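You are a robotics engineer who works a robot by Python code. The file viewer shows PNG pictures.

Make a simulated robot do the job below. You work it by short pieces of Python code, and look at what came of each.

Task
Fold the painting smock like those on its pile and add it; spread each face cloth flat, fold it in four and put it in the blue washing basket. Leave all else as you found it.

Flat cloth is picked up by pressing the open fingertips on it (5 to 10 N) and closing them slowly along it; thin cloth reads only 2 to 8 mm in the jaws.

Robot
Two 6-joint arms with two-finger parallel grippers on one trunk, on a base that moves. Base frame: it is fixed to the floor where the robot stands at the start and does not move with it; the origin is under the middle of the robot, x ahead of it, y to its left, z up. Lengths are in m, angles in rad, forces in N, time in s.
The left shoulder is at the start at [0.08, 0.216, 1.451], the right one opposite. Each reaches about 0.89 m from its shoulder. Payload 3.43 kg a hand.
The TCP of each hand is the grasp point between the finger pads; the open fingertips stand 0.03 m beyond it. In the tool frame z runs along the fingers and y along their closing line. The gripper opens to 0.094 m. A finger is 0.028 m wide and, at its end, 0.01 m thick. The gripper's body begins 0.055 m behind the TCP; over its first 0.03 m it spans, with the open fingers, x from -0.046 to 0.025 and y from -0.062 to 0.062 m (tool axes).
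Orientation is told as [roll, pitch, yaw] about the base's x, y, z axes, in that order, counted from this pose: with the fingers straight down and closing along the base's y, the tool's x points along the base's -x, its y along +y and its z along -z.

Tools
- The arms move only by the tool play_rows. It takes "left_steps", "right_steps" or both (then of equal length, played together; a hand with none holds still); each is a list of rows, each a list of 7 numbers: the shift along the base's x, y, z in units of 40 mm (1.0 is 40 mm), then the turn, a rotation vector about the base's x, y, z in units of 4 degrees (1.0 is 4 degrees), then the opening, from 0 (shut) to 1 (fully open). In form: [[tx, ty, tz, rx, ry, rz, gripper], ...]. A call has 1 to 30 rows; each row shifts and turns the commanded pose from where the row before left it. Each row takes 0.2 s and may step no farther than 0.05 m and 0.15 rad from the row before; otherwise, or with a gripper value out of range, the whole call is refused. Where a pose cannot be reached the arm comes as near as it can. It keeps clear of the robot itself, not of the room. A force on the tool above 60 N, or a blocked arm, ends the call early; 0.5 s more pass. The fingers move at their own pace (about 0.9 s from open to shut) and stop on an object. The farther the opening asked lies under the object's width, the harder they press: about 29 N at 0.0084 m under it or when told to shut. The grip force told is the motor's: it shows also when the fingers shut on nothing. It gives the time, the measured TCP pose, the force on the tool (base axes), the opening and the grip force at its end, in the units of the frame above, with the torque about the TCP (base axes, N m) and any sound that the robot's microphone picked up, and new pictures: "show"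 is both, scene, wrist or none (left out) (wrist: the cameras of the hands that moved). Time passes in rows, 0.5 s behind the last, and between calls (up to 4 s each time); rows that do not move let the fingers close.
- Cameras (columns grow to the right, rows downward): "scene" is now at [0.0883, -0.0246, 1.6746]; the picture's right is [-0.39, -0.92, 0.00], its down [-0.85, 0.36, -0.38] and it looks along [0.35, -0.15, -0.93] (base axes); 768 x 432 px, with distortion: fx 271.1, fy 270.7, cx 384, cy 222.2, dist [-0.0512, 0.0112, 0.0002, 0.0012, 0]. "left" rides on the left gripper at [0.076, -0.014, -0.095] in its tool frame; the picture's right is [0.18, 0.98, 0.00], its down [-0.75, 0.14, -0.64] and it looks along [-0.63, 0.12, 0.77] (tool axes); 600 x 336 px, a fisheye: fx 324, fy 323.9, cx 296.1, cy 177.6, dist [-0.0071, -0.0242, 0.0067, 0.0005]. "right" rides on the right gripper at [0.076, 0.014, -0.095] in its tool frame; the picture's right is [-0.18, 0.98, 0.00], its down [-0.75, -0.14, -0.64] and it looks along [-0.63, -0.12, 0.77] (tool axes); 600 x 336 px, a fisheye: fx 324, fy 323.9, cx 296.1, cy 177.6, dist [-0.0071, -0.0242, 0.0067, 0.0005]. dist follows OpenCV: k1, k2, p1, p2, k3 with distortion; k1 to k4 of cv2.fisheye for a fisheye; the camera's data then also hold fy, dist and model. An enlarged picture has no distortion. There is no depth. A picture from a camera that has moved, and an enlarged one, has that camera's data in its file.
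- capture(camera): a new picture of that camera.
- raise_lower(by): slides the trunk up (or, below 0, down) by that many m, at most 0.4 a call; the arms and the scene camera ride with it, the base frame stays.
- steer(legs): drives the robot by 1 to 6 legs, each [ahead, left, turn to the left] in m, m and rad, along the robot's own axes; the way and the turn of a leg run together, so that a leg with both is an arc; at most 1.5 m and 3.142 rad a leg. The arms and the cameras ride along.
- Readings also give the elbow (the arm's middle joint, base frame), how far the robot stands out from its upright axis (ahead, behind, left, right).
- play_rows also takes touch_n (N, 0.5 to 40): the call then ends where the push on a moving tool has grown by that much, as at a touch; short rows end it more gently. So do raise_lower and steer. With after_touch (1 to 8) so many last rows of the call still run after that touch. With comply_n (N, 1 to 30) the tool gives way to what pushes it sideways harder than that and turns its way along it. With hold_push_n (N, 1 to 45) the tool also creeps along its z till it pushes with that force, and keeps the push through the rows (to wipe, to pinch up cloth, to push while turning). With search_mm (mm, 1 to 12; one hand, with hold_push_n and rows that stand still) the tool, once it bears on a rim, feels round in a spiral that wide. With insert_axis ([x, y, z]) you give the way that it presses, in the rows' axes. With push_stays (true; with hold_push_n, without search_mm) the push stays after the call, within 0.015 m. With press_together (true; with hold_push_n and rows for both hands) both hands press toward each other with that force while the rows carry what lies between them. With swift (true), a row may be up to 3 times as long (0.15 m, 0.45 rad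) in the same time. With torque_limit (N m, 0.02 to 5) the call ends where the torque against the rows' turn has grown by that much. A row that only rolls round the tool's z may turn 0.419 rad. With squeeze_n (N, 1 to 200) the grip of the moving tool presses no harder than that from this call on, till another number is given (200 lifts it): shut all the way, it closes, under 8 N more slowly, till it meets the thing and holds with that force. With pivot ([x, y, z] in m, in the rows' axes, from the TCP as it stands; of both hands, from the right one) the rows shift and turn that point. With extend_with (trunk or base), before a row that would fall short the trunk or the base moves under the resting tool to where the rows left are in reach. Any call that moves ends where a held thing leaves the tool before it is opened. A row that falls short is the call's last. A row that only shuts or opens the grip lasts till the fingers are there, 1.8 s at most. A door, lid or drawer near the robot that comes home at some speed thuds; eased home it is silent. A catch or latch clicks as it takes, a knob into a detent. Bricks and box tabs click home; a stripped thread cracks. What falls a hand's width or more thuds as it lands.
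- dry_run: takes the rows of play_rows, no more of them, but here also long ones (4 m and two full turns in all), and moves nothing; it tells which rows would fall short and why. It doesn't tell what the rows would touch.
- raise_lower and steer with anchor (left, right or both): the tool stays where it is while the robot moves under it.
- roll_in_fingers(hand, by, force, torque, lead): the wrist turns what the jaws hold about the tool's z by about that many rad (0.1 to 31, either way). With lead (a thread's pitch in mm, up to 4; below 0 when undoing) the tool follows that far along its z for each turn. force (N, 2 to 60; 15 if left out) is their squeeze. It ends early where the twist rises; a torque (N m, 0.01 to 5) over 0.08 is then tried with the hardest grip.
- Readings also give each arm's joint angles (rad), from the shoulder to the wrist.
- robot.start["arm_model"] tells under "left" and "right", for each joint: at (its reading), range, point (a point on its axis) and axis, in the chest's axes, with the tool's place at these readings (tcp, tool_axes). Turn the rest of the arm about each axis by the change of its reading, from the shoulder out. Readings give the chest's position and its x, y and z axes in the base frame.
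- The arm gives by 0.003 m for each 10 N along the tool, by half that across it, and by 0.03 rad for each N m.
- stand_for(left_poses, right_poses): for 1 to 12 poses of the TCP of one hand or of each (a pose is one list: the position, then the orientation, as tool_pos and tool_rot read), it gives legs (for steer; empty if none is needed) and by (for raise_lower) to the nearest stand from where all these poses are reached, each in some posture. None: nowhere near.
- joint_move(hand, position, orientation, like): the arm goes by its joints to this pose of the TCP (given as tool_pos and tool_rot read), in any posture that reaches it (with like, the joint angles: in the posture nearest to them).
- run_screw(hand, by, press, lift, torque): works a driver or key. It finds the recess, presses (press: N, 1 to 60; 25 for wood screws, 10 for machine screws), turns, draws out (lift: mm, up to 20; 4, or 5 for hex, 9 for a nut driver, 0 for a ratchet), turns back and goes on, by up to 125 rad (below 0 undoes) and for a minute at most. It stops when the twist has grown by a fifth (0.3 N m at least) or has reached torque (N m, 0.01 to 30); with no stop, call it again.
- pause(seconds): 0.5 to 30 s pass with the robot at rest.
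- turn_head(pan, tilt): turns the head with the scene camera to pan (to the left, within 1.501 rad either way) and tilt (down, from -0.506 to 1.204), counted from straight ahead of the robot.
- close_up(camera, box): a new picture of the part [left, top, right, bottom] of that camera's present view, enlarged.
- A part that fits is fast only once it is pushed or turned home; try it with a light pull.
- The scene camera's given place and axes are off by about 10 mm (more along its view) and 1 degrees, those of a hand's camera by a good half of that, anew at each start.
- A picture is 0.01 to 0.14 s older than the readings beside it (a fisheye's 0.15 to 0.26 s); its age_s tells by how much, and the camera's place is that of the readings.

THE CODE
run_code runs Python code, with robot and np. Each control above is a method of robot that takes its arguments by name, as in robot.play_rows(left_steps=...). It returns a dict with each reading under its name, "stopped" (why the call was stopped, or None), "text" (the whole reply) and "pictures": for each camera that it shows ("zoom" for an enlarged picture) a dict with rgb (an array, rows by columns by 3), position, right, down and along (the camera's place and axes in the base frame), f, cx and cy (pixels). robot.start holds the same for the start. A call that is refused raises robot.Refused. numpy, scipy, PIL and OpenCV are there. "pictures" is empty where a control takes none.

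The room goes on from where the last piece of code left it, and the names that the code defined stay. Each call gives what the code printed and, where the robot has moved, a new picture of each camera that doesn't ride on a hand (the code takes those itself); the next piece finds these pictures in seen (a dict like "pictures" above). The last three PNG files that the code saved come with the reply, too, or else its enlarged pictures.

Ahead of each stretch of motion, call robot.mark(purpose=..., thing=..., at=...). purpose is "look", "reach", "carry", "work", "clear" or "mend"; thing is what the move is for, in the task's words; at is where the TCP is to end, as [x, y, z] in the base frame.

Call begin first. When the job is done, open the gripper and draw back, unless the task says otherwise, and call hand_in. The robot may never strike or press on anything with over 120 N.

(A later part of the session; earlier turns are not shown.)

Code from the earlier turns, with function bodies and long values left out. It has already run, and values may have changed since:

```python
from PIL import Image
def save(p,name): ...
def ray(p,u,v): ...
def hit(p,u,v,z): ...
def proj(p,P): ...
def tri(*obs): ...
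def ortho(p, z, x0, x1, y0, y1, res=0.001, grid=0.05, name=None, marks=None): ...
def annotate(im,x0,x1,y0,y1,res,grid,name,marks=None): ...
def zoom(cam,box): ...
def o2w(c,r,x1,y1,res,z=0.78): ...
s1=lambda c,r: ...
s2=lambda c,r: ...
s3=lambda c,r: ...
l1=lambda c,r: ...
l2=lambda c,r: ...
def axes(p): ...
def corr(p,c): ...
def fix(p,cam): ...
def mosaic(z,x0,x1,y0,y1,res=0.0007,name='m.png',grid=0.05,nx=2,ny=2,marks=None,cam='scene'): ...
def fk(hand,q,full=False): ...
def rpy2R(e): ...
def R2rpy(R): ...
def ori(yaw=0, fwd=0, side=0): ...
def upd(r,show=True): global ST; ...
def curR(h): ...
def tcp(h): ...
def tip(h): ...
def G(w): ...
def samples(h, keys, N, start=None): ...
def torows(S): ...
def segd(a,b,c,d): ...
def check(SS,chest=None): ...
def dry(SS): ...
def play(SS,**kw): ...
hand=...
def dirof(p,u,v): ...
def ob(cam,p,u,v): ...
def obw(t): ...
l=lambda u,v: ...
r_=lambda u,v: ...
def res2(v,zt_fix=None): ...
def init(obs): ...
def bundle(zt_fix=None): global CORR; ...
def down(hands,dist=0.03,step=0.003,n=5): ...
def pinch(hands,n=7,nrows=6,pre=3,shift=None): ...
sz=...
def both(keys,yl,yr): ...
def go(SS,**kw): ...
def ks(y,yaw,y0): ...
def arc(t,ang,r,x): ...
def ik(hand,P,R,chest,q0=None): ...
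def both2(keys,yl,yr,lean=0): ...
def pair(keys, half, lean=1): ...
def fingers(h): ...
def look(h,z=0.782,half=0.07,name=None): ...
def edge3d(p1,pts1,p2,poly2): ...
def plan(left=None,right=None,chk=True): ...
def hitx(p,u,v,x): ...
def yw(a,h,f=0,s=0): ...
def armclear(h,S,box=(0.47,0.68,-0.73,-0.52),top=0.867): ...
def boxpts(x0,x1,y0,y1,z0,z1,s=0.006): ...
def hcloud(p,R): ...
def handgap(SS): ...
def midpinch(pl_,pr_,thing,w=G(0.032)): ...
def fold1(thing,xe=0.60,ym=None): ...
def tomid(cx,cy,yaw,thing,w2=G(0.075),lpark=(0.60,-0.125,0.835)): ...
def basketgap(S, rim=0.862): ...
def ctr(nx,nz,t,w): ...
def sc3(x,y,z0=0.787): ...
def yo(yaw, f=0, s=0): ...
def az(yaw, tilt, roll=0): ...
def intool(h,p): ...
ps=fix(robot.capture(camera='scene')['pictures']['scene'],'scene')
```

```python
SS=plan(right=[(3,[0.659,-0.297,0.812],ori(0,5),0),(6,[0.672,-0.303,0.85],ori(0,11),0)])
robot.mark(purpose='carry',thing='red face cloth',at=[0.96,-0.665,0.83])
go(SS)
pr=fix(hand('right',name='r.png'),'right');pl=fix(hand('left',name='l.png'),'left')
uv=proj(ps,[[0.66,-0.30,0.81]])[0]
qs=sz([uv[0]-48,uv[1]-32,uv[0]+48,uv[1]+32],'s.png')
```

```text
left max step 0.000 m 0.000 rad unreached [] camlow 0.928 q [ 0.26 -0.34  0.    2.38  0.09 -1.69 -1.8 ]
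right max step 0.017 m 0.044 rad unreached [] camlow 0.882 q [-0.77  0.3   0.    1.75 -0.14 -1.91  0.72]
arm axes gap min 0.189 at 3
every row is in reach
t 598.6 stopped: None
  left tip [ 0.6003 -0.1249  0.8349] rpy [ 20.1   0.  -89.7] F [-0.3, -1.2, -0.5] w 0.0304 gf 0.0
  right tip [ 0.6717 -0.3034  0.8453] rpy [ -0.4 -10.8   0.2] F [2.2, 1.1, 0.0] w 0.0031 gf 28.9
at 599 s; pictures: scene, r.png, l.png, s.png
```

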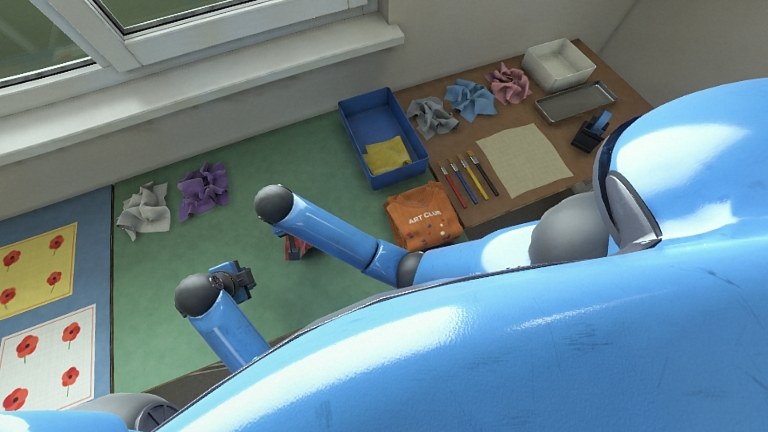

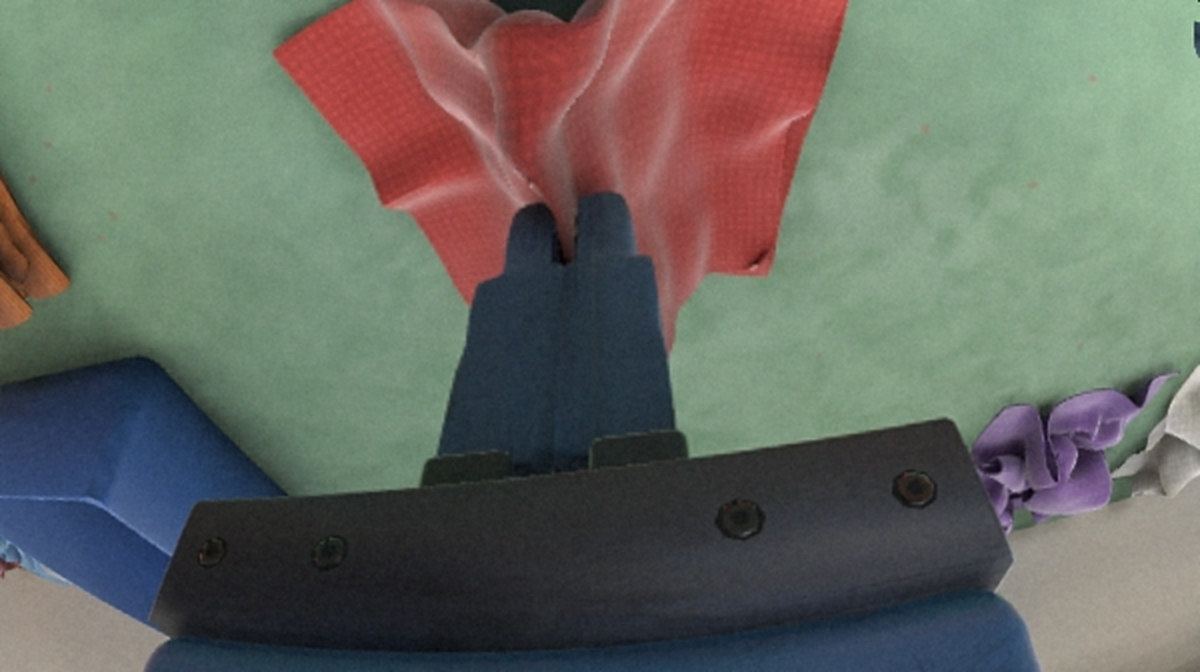

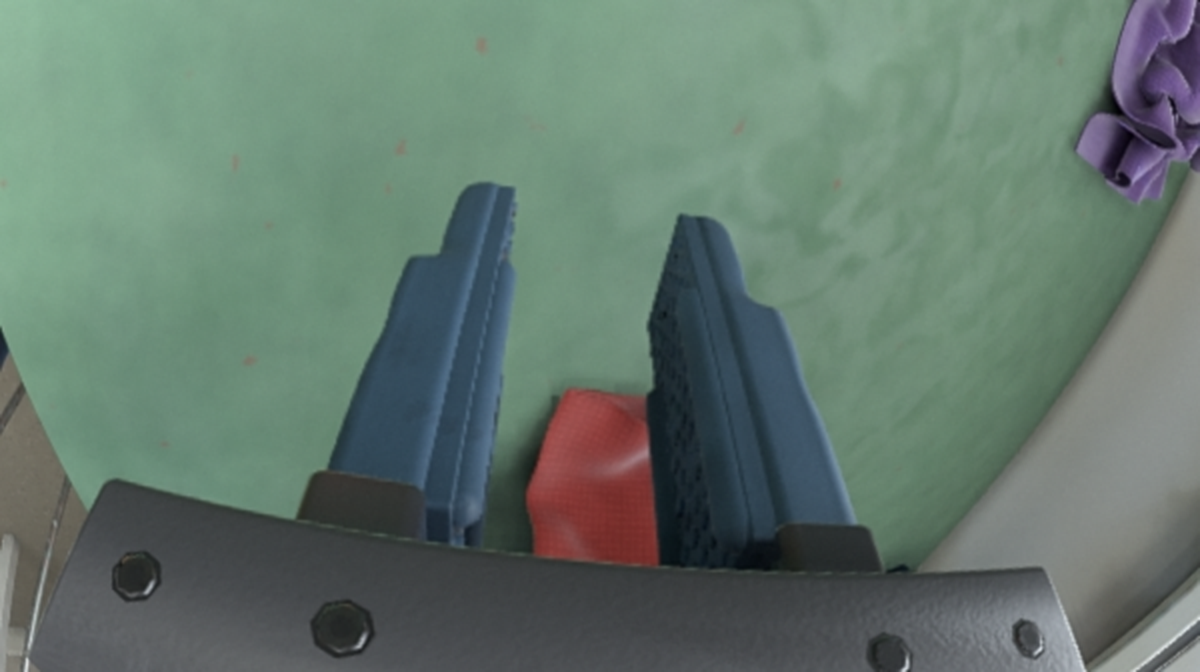

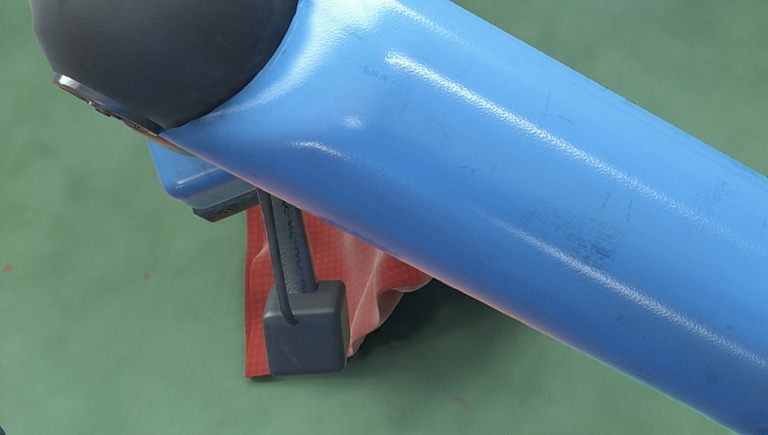

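```python
xc=0.978
K1=[(4,[0.705,-0.318,0.905],ori(0,19),0),(9,[0.80,-0.36,0.95],ori(0,23),0),(15,[0.93,-0.42,0.96],ori(0,22),0),(19,[xc,-0.445,0.955],ori(0,20,1),0)]
K2=[(22,[xc,-0.468,0.93],ori(0,17,5),0),(26,[xc,-0.535,0.917],ori(0,15,11),0),(29,[xc,-0.587,0.893],ori(0,14,13),0),(32,[xc,-0.628,0.852],ori(0,13,13),0),(35,[xc,-0.657,0.815],ori(0,13,11),0),(37,[xc,-0.668,0.80],ori(0,13,9),0)]
SS=plan(right=K1+K2);basketgap(SS['right']);armclear('right',SS['right'])
SS=plan(right=K1);r=dry(SS)
```

```text
left max step 0.000 m 0.000 rad unreached [] camlow 0.927 q [ 0.26 -0.34  0.    2.38  0.09 -1.69 -1.8 ]
right max step 0.026 m 0.048 rad unreached [] camlow 0.878 q [ 0.15  0.92  0.    0.49  0.2  -1.22 -0.2 ]
arm axes gap min 0.197 at 0
hand to basket/sill min 0.007 at 37
forearm axis to pile 0.114 (3, array([ 0.419, -0.509,  0.968]), array([ 0.624, -0.313,  1.114]))
left max step 0.000 m 0.000 rad unreached [] camlow 0.927 q [ 0.26 -0.34  0.    2.38  0.09 -1.69 -1.8 ]
right max step 0.026 m 0.048 rad unreached [] camlow 0.929 q [-0.27  0.86  0.    1.1  -0.07 -1.61  0.25]
arm axes gap min 0.197 at 0
every row is in reach
at 599 s; pictures: scene
```

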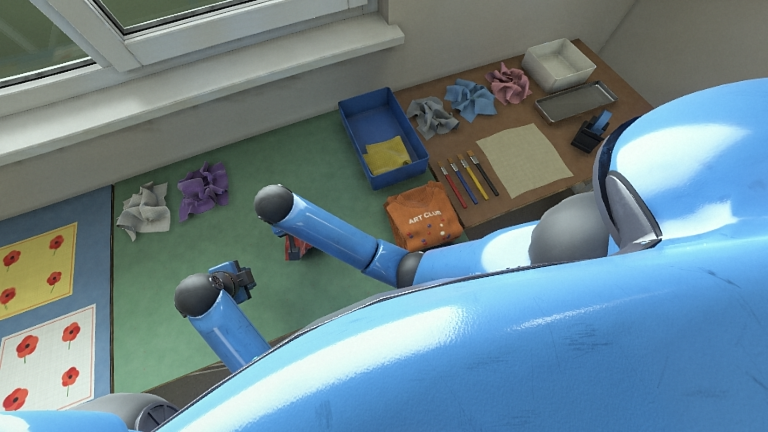

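```python
play(SS)
pr=fix(hand('right',name='r.png'),'right')
pl=fix(hand('left'),'left');uvl=proj(pl,[[xc,-0.445,0.89]])[0];print(uvl)
uv=proj(ps,[[xc,-0.445,0.89]])[0]
qs=sz([uv[0]-42,uv[1]-28,uv[0]+42,uv[1]+28],'s.png')
```

```text
t 602.9 stopped: None
  left tip [ 0.6003 -0.125   0.8349] rpy [ 20.1   0.  -89.7] F [-0.4, -1.3, -0.7] w 0.0304 gf 0.1
  right tip [ 0.978  -0.4449  0.9553] rpy [  0.8 -20.3  -0.2] F [0.5, 1.6, 1.2] w 0.0031 gf 29.0
[482.53403193 312.3784189 ]
at 604 s; pictures: scene, r.png, s.png
```

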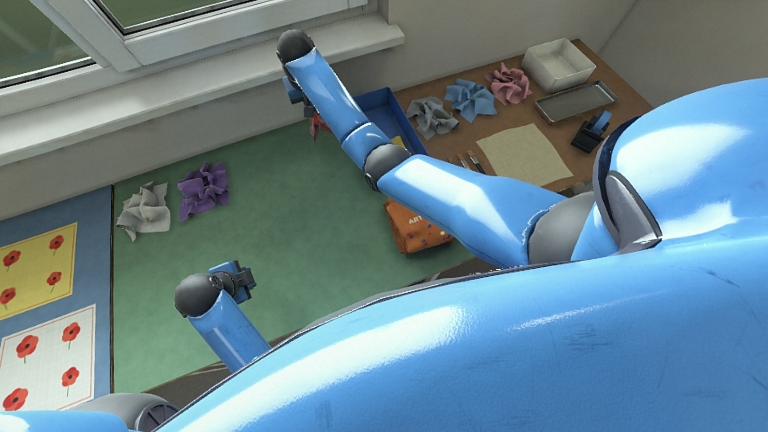

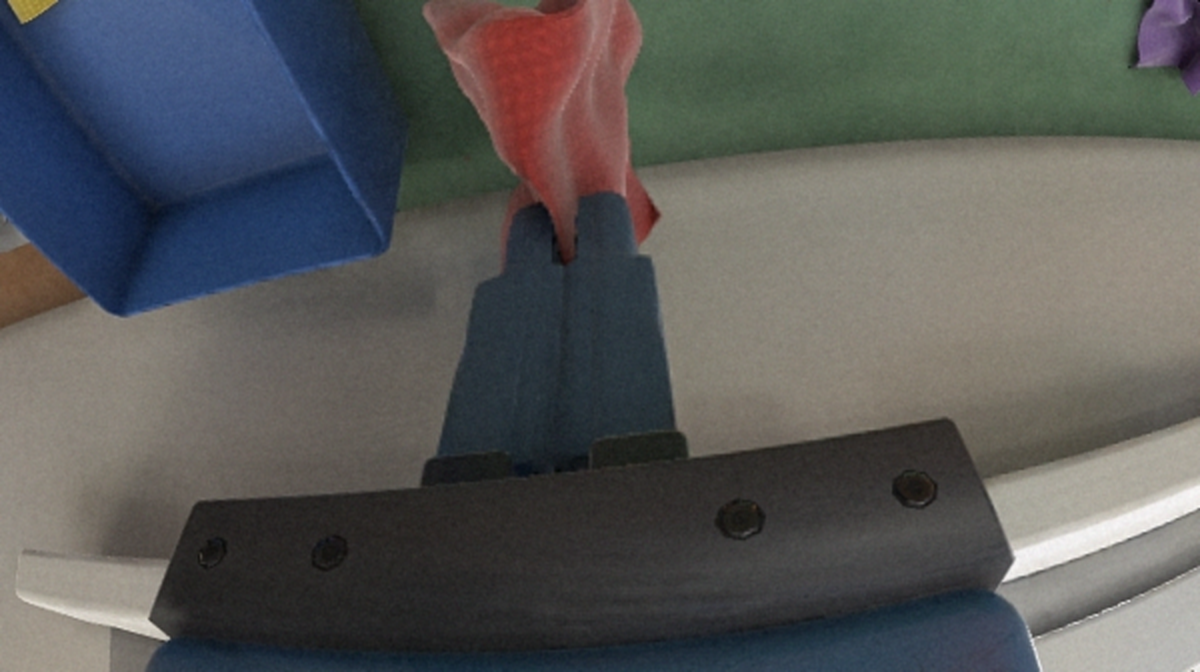

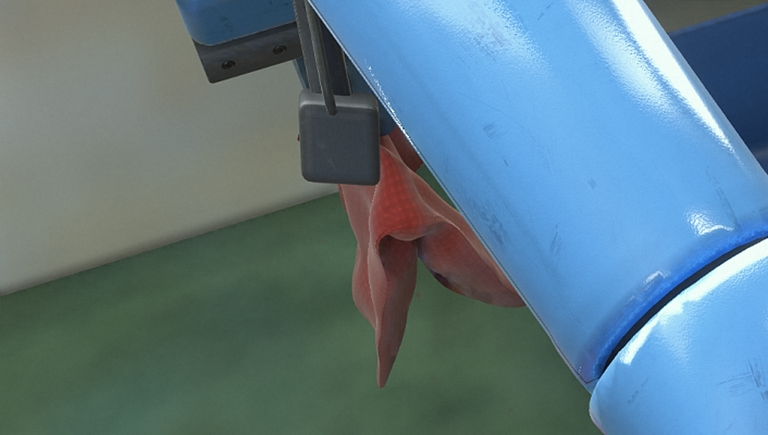

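```python
pl=fix(hand('left',name='l.png'),'left')
qr=sz([180,0,380,150],'r.png','right')
print(proj(qs,[[xc-0.064,-0.445,0.83],[xc,-0.445,0.83],[xc,-0.445,0.78],[xc-0.064,-0.445,0.955]]))
```

```text
[[469.77537404 433.3423592 ]
 [425.28814639 325.5892396 ]
 [451.90696125 400.19022602]
 [393.66157135 217.44082502]]
at 604 s; pictures: l.png, r.png
```

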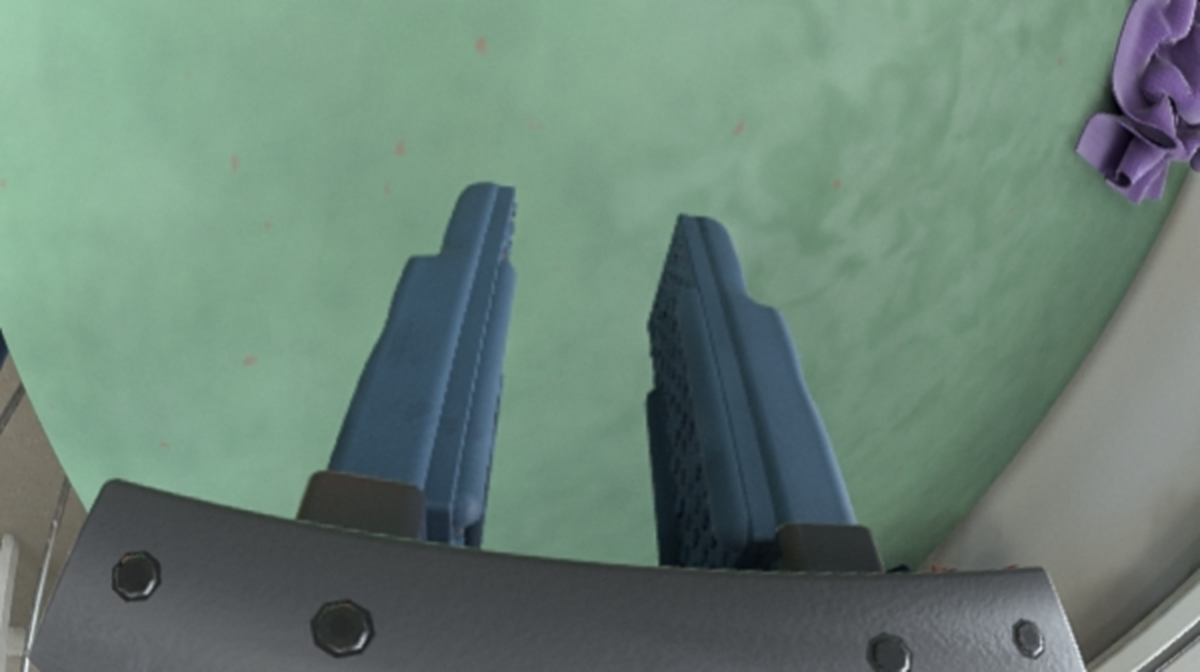

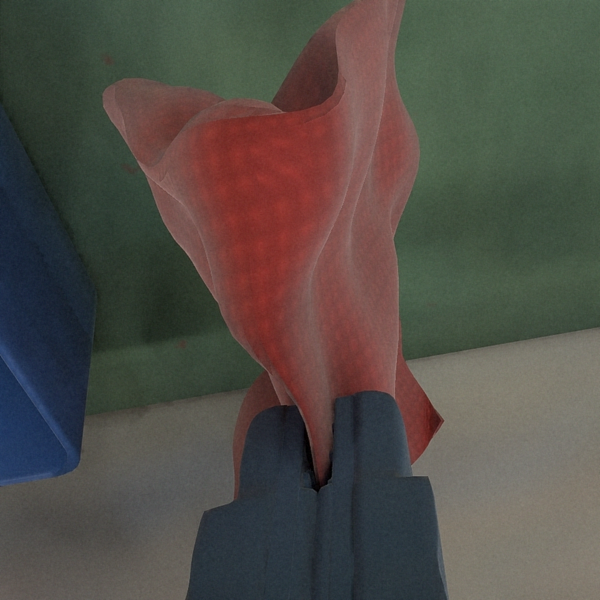

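```python
K2=[(3,[xc,-0.468,0.93],ori(0,17,5),0),(7,[xc,-0.535,0.917],ori(0,15,11),0),(10,[xc,-0.587,0.893],ori(0,14,13),0),(13,[xc,-0.628,0.852],ori(0,13.5,12),0)]
SS=plan(right=K2);basketgap(SS['right'])
robot.mark(purpose='carry',thing='red face cloth',at=[0.971,-0.672,0.829])
go(SS)
pr=fix(hand('right',name='r.png'),'right')
uv=proj(ps,[[xc,-0.60,0.84]])[0]
qs=sz([uv[0]-42,uv[1]-28,uv[0]+42,uv[1]+28],'s.png')
```

```text
left max step 0.000 m 0.000 rad unreached [] camlow 0.927 q [ 0.26 -0.34  0.    2.38  0.09 -1.69 -1.8 ]
right max step 0.024 m 0.039 rad unreached [] camlow 0.928 q [ 0.11  0.84  0.    0.81  0.23 -1.44 -0.11]
arm axes gap min 0.414 at 0
hand to basket/sill min 0.033 at 11
every row is in reach
t 606.5 stopped: None
  left tip [ 0.6003 -0.125   0.8349] rpy [ 20.1   0.  -89.7] F [-0.4, -1.4, -0.7] w 0.0304 gf 0.0
  right tip [ 0.9779 -0.6279  0.8519] rpy [ 12.7 -13.3  -1.6] F [2.1, 1.7, 1.0] w 0.0031 gf 29.0
at 607 s; pictures: scene, r.png, s.png
```

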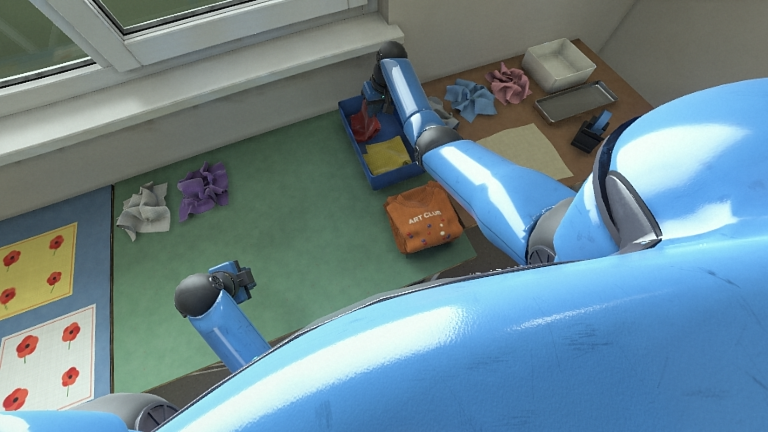

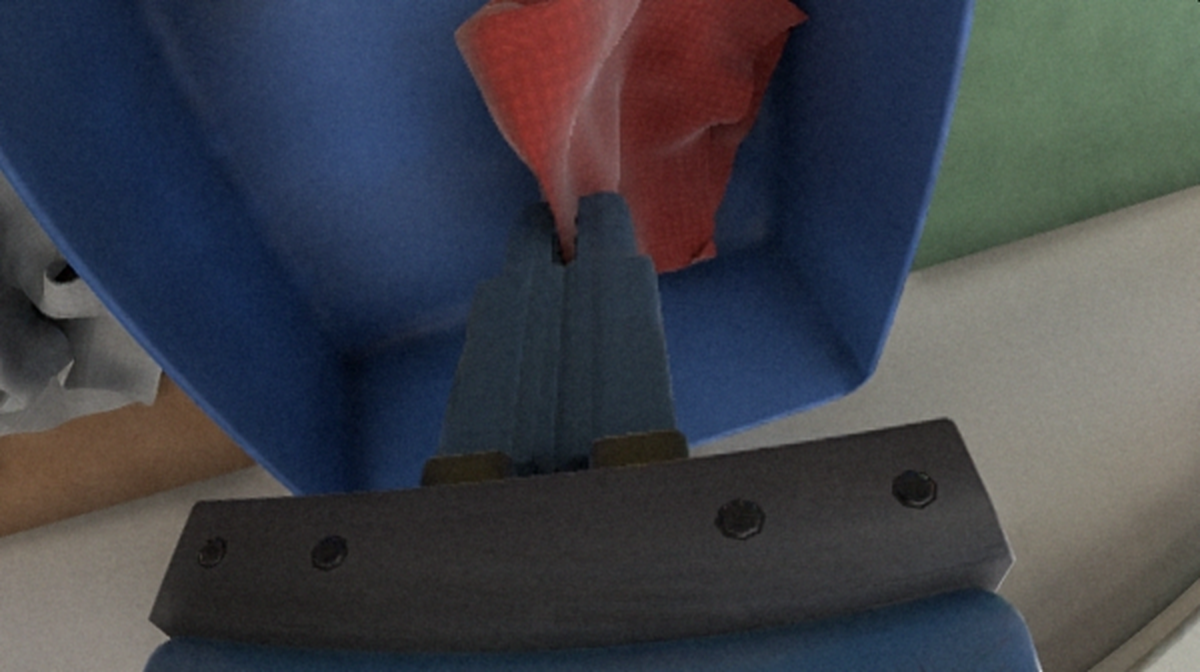

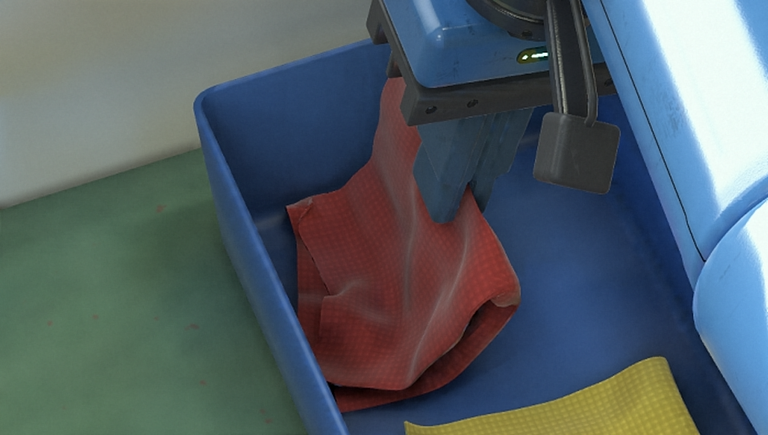

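```python
K3=[(3,[xc,-0.657,0.817],ori(0,13,10),0),(5,[xc,-0.669,0.801],ori(0,13,7),0)]
SS=plan(right=K3);basketgap(SS['right'])
go(SS)
pr=fix(hand('right',name='r.png'),'right')
qs=sz([uv[0]-42,uv[1]-28,uv[0]+42,uv[1]+28],'s.png')
```

```text
left max step 0.000 m 0.000 rad unreached [] camlow 0.927 q [ 0.26 -0.34  0.    2.38  0.09 -1.69 -1.8 ]
right max step 0.019 m 0.031 rad unreached [] camlow 0.880 q [ 0.14  0.91  0.    0.53  0.16 -1.23 -0.18]
arm axes gap min 0.525 at 0
hand to basket/sill min 0.010 at 5
every row is in reach
t 608.5 stopped: None
  left tip [ 0.6003 -0.125   0.8349] rpy [ 20.1   0.  -89.7] F [-0.2, -1.3, -0.6] w 0.0304 gf 0.1
  right tip [ 0.978  -0.6685  0.8008] rpy [  6.8 -12.6  -0.6] F [-0.5, 1.3, 1.5] w 0.0031 gf 28.8
at 608 s; pictures: scene, r.png, s.png
```

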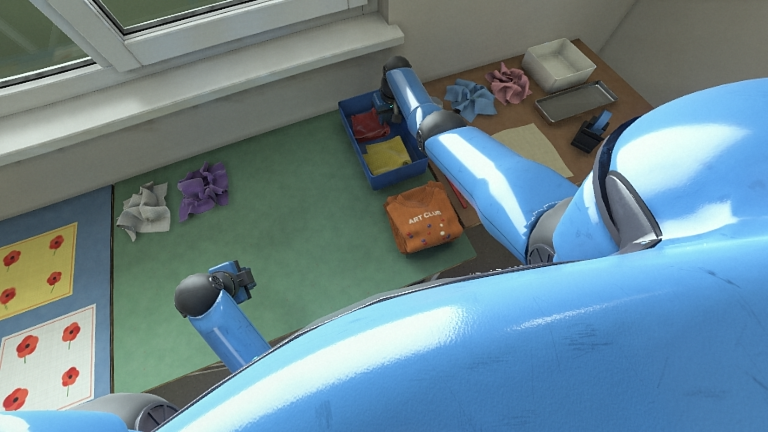

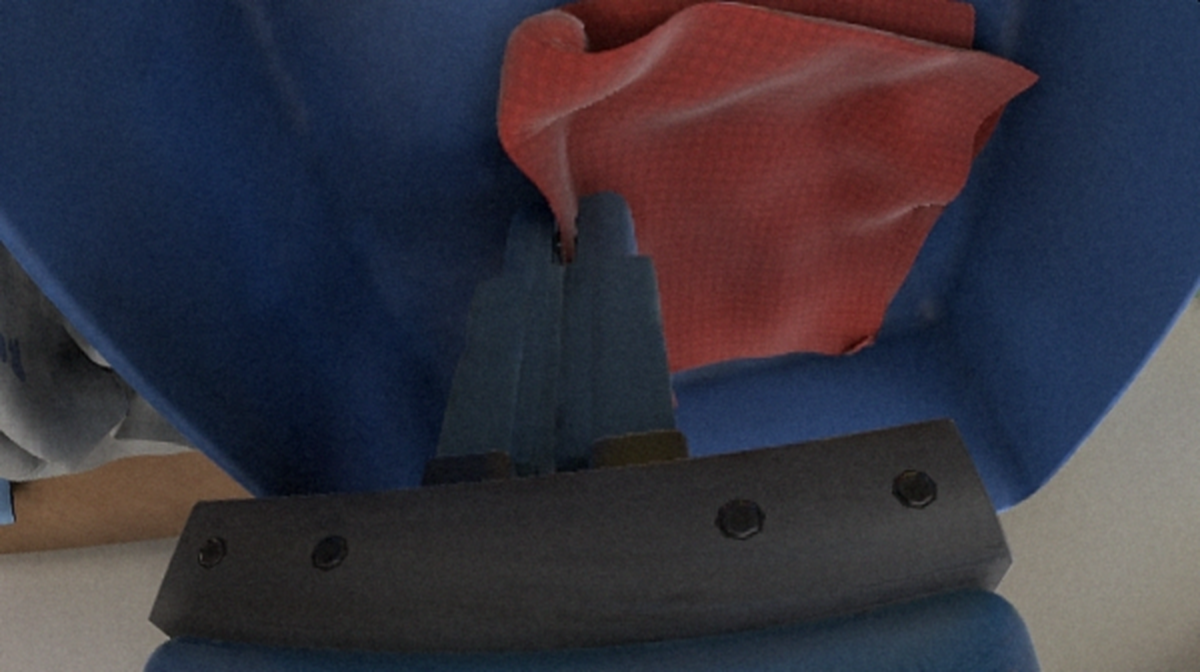

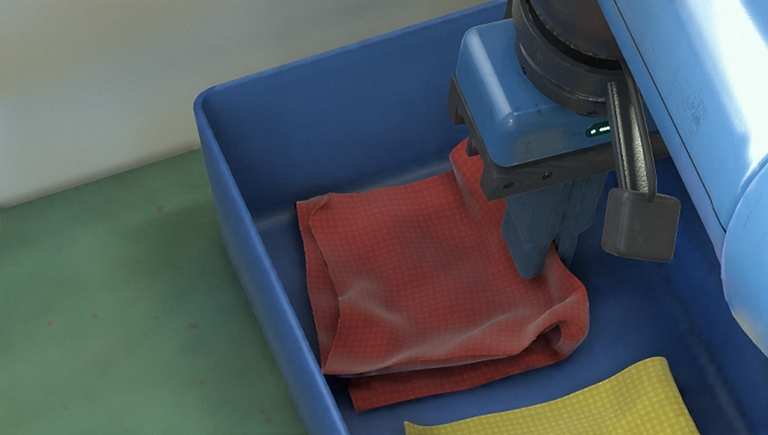

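```python
w=G(0.024)
K=[(3,[xc,-0.674,0.805],ori(0,13,6),w),(6,[xc-0.002,-0.677,0.835],ori(0,13,5),w),(10,[xc-0.03,-0.66,0.875],ori(0,13,2),w),(14,[0.885,-0.63,0.872],ori(0,8,0),G(0.0))]
SS=plan(right=K);basketgap(SS['right'])
robot.mark(purpose='clear',thing='red face cloth',at=[0.881,-0.63,0.902])
go(SS)
pr=fix(hand('right',name='r.png'),'right')
uv=proj(ps,[[0.9,-0.63,0.8]])[0]
qs=sz([uv[0]-66,uv[1]-46,uv[0]+66,uv[1]+46],'s.png')
```

```text
left max step 0.000 m 0.000 rad unreached [] camlow 0.927 q [ 0.26 -0.34  0.    2.38  0.09 -1.69 -1.8 ]
right max step 0.023 m 0.032 rad unreached [] camlow 0.880 q [ 0.04  0.59  0.    1.37  0.01 -1.82 -0.03]
arm axes gap min 0.484 at 14
hand to basket/sill min 0.009 at 4
every row is in reach
t 611.8 stopped: None
  left tip [ 0.6004 -0.1251  0.8349] rpy [ 20.1   0.  -89.7] F [-0.2, -1.5, -0.6] w 0.0304 gf 0.0
  right tip [ 0.8849 -0.6302  0.8721] rpy [ 0.  -8.3  0. ] F [3.0, 1.3, 0.5] w 0.0 gf 21.6
at 612 s; pictures: scene, r.png, s.png
```

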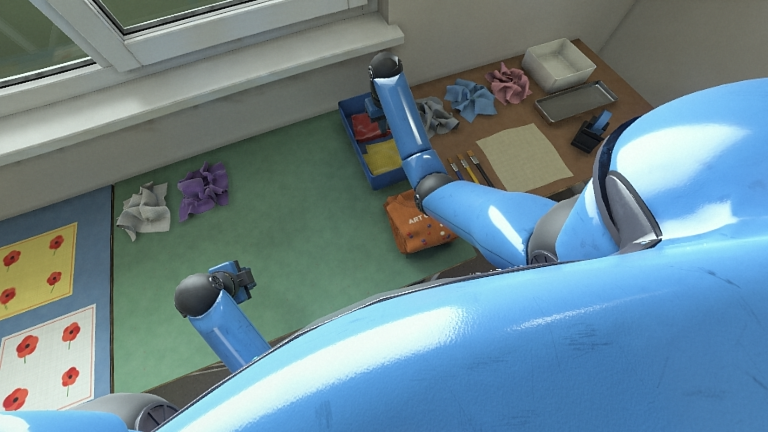

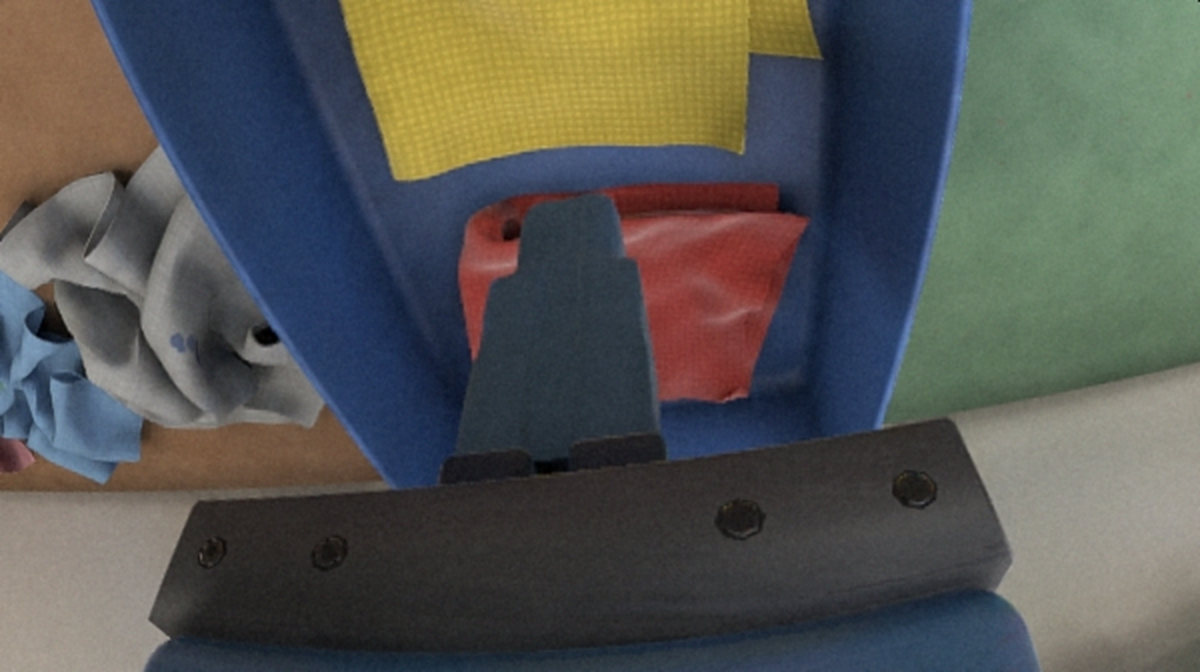

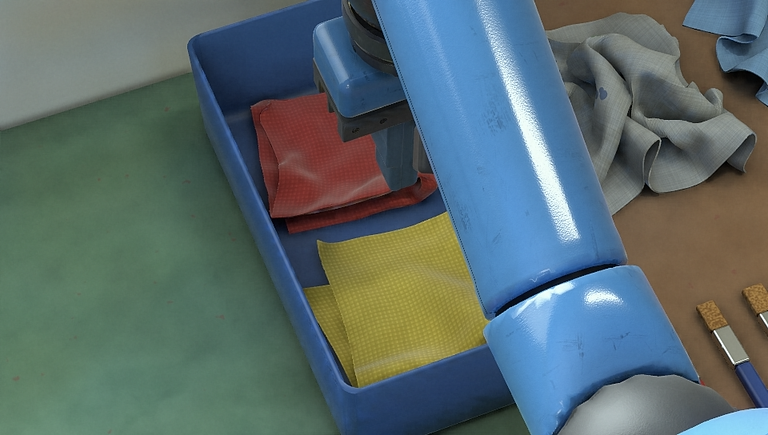

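```python
print('top',tri((pr,372,76.5),(qs,317,240)))
print('low',tri((pr,411,29),(qs,305,288)))
print('cross',tri((pr,375,27),(qs,331,285)))
print('red top near-left',tri((pr,404,109),(qs,271,217)),'red low',tri((pr,389,92),(qs,289,233)))
ortho(pr,0.788,0.80,1.07,-0.74,-0.53,0.0004,0.02,'o.png')
ql=sz([330,0,440,100],'r.png','right')
uv=proj(ps,[[0.85,-0.58,0.79]])[0]
qs2=sz([uv[0]-24,uv[1]-22,uv[0]+30,uv[1]+22],'s.png')
```

```text
top (array([ 0.9112, -0.5775,  0.7962]), [0.0014, 0.0014])
low (array([ 0.8736, -0.5525,  0.8007]), [0.0033, 0.0033])
cross (array([ 0.8766, -0.573 ,  0.7883]), [0.0025, 0.0025])
red top near-left (array([ 0.9411, -0.5539,  0.7996]), [0.0008, 0.0008]) red low (array([ 0.9321, -0.5629,  0.7879]), [0.0012, 0.0012])
at 612 s; pictures: o.png, r.png, s.png
```

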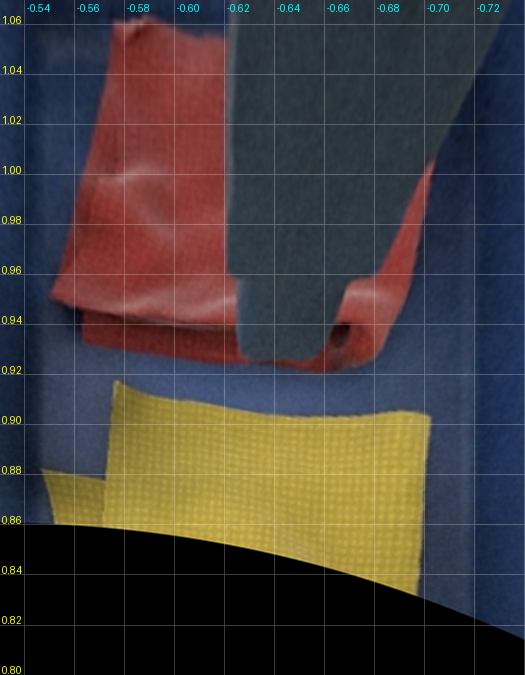

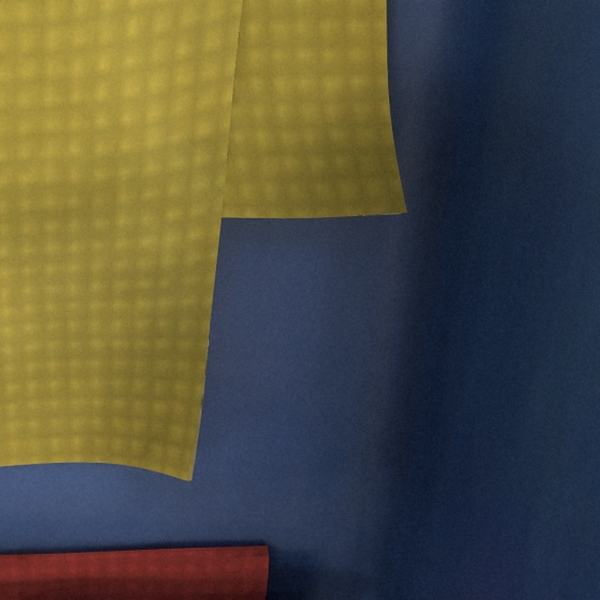

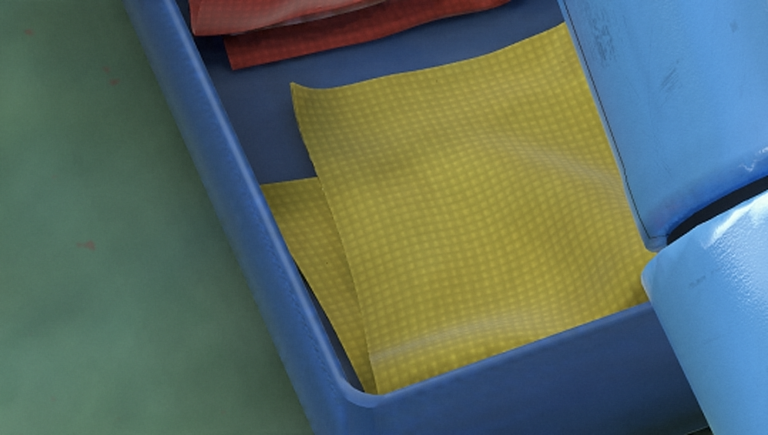

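```python
a=zoom('right',[365,0,425,45])['rgb'];b=zoom('right',[340,40,400,90])['rgb'];c=zoom('right',[170,30,240,100])['rgb']
def enh(a): 
    a=a.astype(float);return np.clip((a/255)**0.7*255,0,255).astype(np.uint8)
Image.fromarray(np.hstack([enh(x[:600,:600]) for x in(a,b,c)])).save('r.png')
uv=proj(ps,[[0.88,-0.57,0.79]])[0]
qs2=sz([uv[0]-12,uv[1]-10,uv[0]+14,uv[1]+10],'s.png')
```

```text
at 612 s; pictures: r.png, s.png
```

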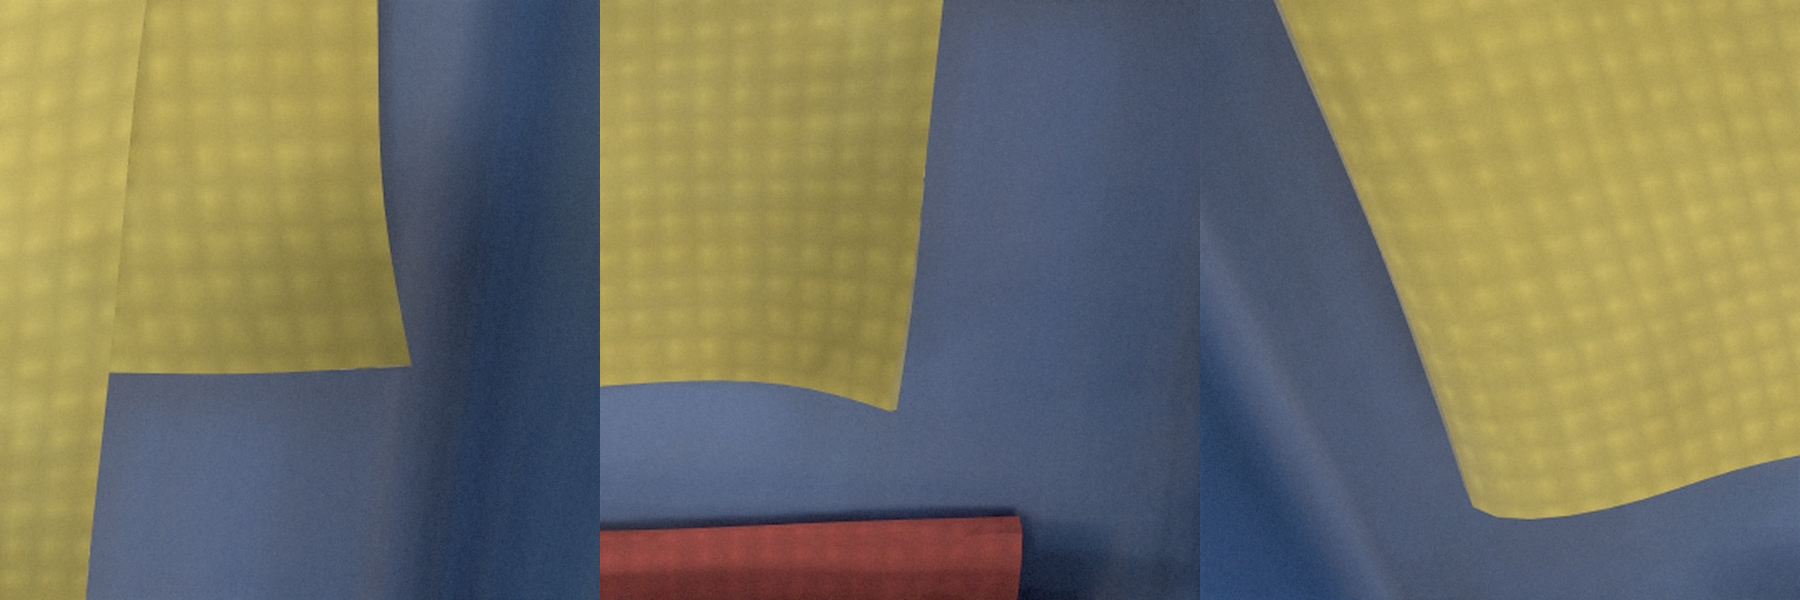

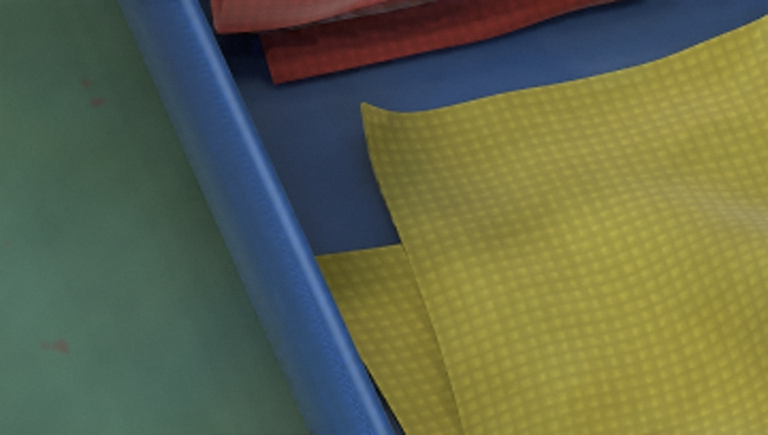

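```python
K=[(4,[0.862,-0.607,0.825],ori(-4,3),0),(7,[0.856,-0.602,0.797],ori(-6,0),0)]
SS=plan(right=K);basketgap(SS['right'])
robot.mark(purpose='mend',thing='yellow face cloth',at=[0.83,-0.595,0.82])
go(SS)
r=upd(robot.play_rows(right_steps=[[0,0,-0.0025/0.04,0,0,0,0]]*3+[[0,0,0,0,0,0,0]]*2,touch_n=5))
pr=fix(hand('right',name='r.png'),'right')
uv=proj(ps,[[0.85,-0.60,0.79]])[0]
qs2=sz([uv[0]-30,uv[1]-24,uv[0]+36,uv[1]+24],'s.png')
```

```text
left max step 0.000 m 0.000 rad unreached [] camlow 0.927 q [ 0.26 -0.34  0.    2.38  0.09 -1.69 -1.8 ]
right max step 0.019 m 0.038 rad unreached [] camlow 0.897 q [-0.02  0.56  0.    1.18  0.   -1.74  0.12]
arm axes gap min 0.470 at 7
hand to basket/sill min 0.020 at 7
every row is in reach
t 613.5 stopped: None
  left tip [ 0.6004 -0.125   0.8349] rpy [ 20.1   0.  -89.7] F [-0.3, -1.5, -0.7] w 0.0304 gf 0.0
  right tip [ 0.8566 -0.6023  0.7974] rpy [ 0.2 -0.1 -6.1] F [2.0, 1.1, 2.0] w 0.0 gf 21.0
t 614.7 stopped: None
  left tip [ 0.6003 -0.125   0.8349] rpy [ 20.1   0.  -89.7] F [-0.2, -1.4, -0.6] w 0.0304 gf 0.1
  right tip [ 0.8562 -0.6019  0.7904] rpy [ 0.2 -0.2 -6.1] F [0.2, -0.6, 2.9] w 0.0 gf 20.7
at 615 s; pictures: scene, r.png, s.png
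```

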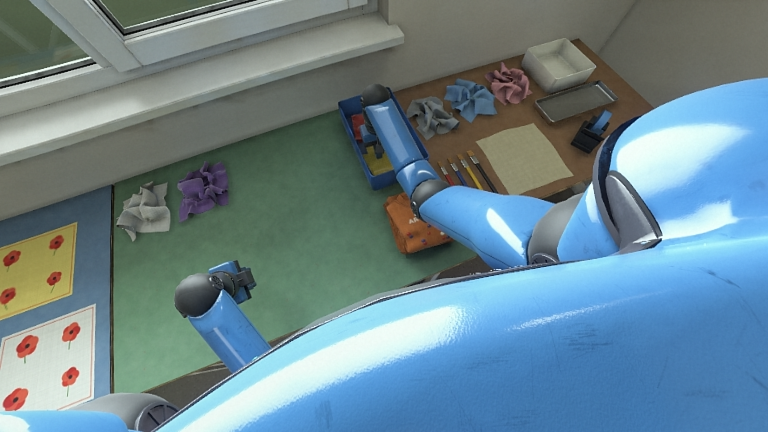

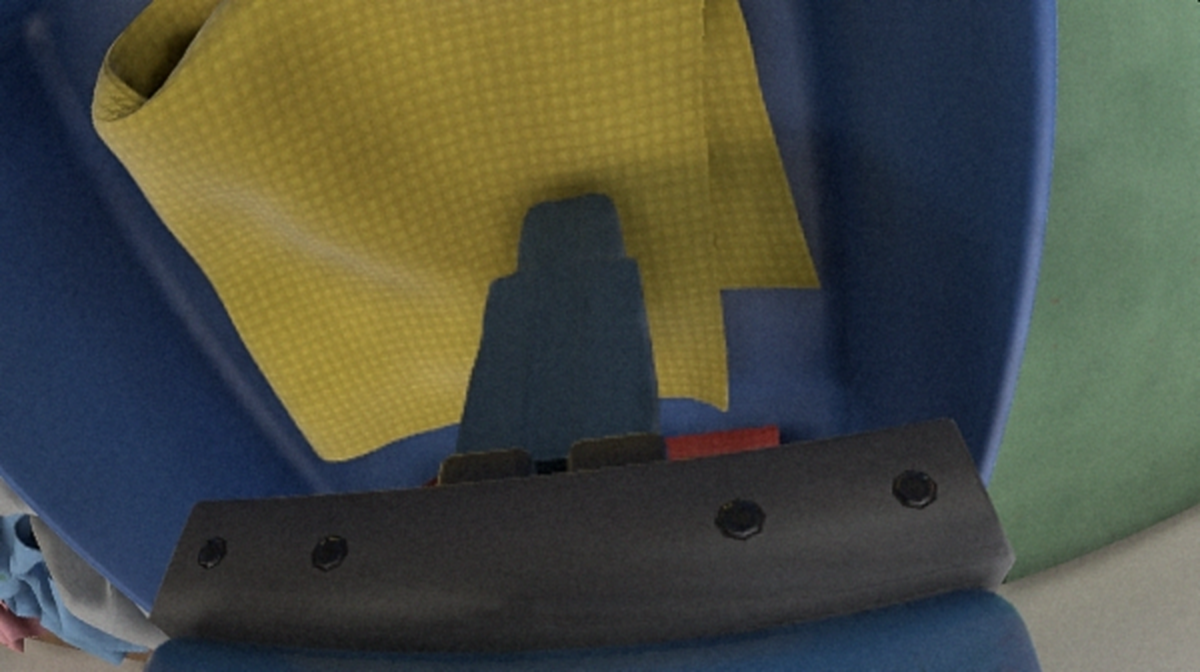

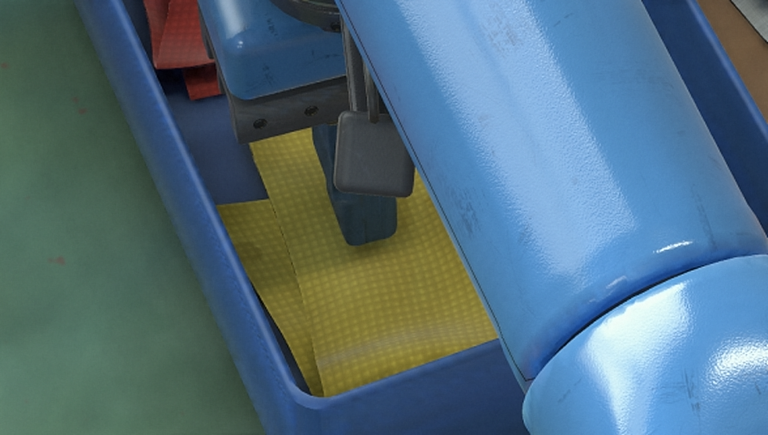

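```python
def yo_(name='o.png'):
    p=fix(hand('right'),'right');ortho(p,0.788,0.76,0.96,-0.73,-0.53,0.0003,0.02,name);return p
yo_('o0.png')
SS=plan(right=[(4,[0.843,-0.598,0.7892],ori(-1,0),0)])
play(SS)
yo_('o1.png')
qs2=sz([uv[0]-30,uv[1]-24,uv[0]+36,uv[1]+24],'s.png')
```

```text
left max step 0.000 m 0.000 rad unreached [] camlow 0.927 q [ 0.26 -0.34  0.    2.38  0.09 -1.69 -1.8 ]
right max step 0.005 m 0.030 rad unreached [] camlow 0.889 q [-0.02  0.52  0.    1.23  0.   -1.75  0.04]
arm axes gap min 0.466 at 4
t 615.9 stopped: None
  left tip [ 0.6003 -0.125   0.8349] rpy [ 20.1   0.  -89.7] F [-0.3, -1.5, -0.6] w 0.0304 gf 0.0
  right tip [ 0.8441 -0.5982  0.7899] rpy [ 0.1  0.2 -1.1] F [3.6, 0.0, 5.0] w 0.0 gf 21.4
at 616 s; pictures: scene, o0.png, o1.png, s.png
```

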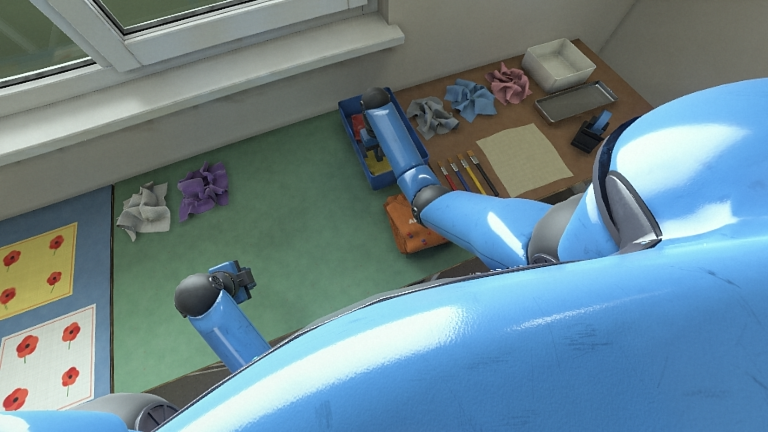

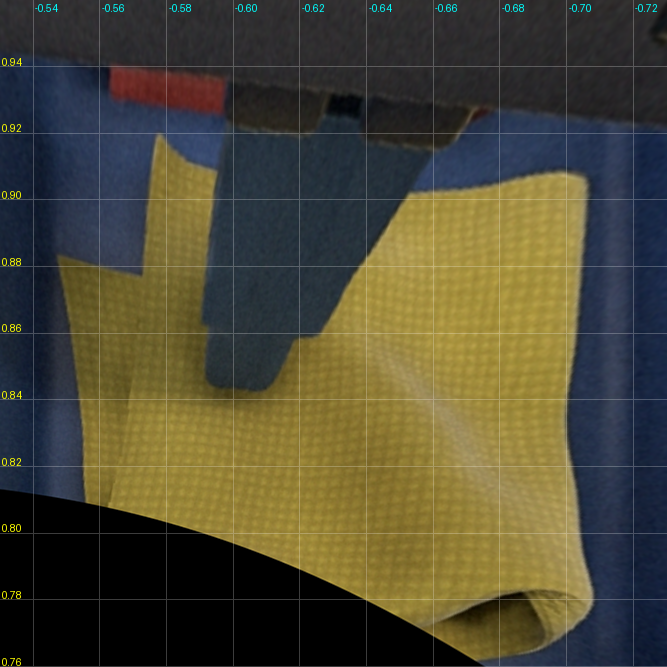

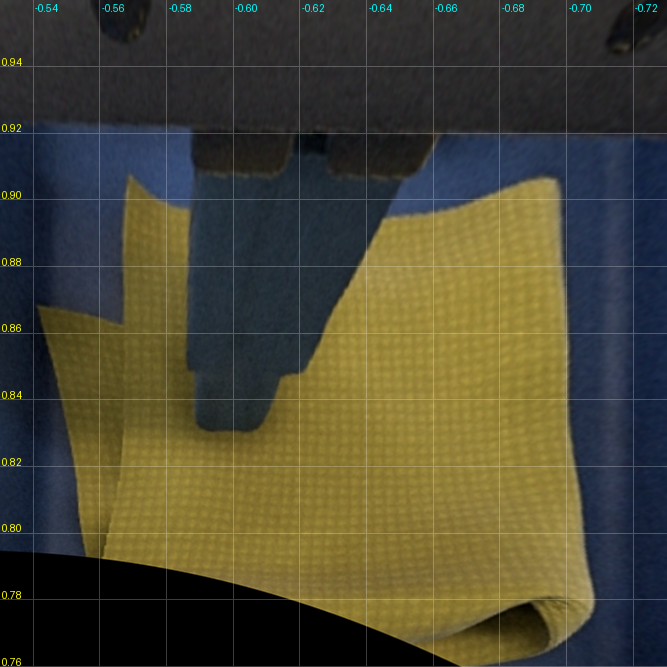

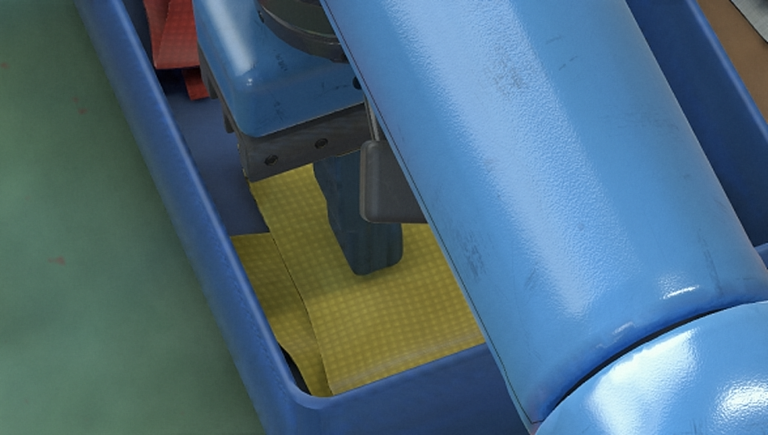

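```python
K=[(2,[0.846,-0.598,0.803],ori(-1,1),0),(6,[0.892,-0.588,0.808],ori(-3,9),0),(9,[0.897,-0.586,0.7945],ori(-3,10),0)]
SS=plan(right=K);basketgap(SS['right'])
robot.mark(purpose='mend',thing='yellow face cloth',at=[0.868,-0.572,0.819])
play(SS)
pr=yo_('o0.png');Image.fromarray(pr['rgb']).resize((1200,672),Image.LANCZOS).save('r.png')
qs2=sz([uv[0]-30,uv[1]-30,uv[0]+36,uv[1]+18],'s.png')
```

```text
left max step 0.000 m 0.000 rad unreached [] camlow 0.927 q [ 0.26 -0.34  0.    2.38  0.09 -1.69 -1.8 ]
right max step 0.014 m 0.046 rad unreached [] camlow 0.879 q [-0.05  0.56  0.    1.16 -0.01 -1.55  0.1 ]
arm axes gap min 0.464 at 9
hand to basket/sill min 0.007 at 9
t 618.4 stopped: None
  left tip [ 0.6003 -0.125   0.8349] rpy [ 20.1   0.  -89.7] F [-0.3, -1.4, -0.7] w 0.0304 gf 0.1
  right tip [ 0.8963 -0.5855  0.7929] rpy [ 0.3 -9.8 -2.9] F [1.1, 0.6, 2.3] w 0.0 gf 21.3
at 618 s; pictures: scene, o0.png, r.png, s.png
```

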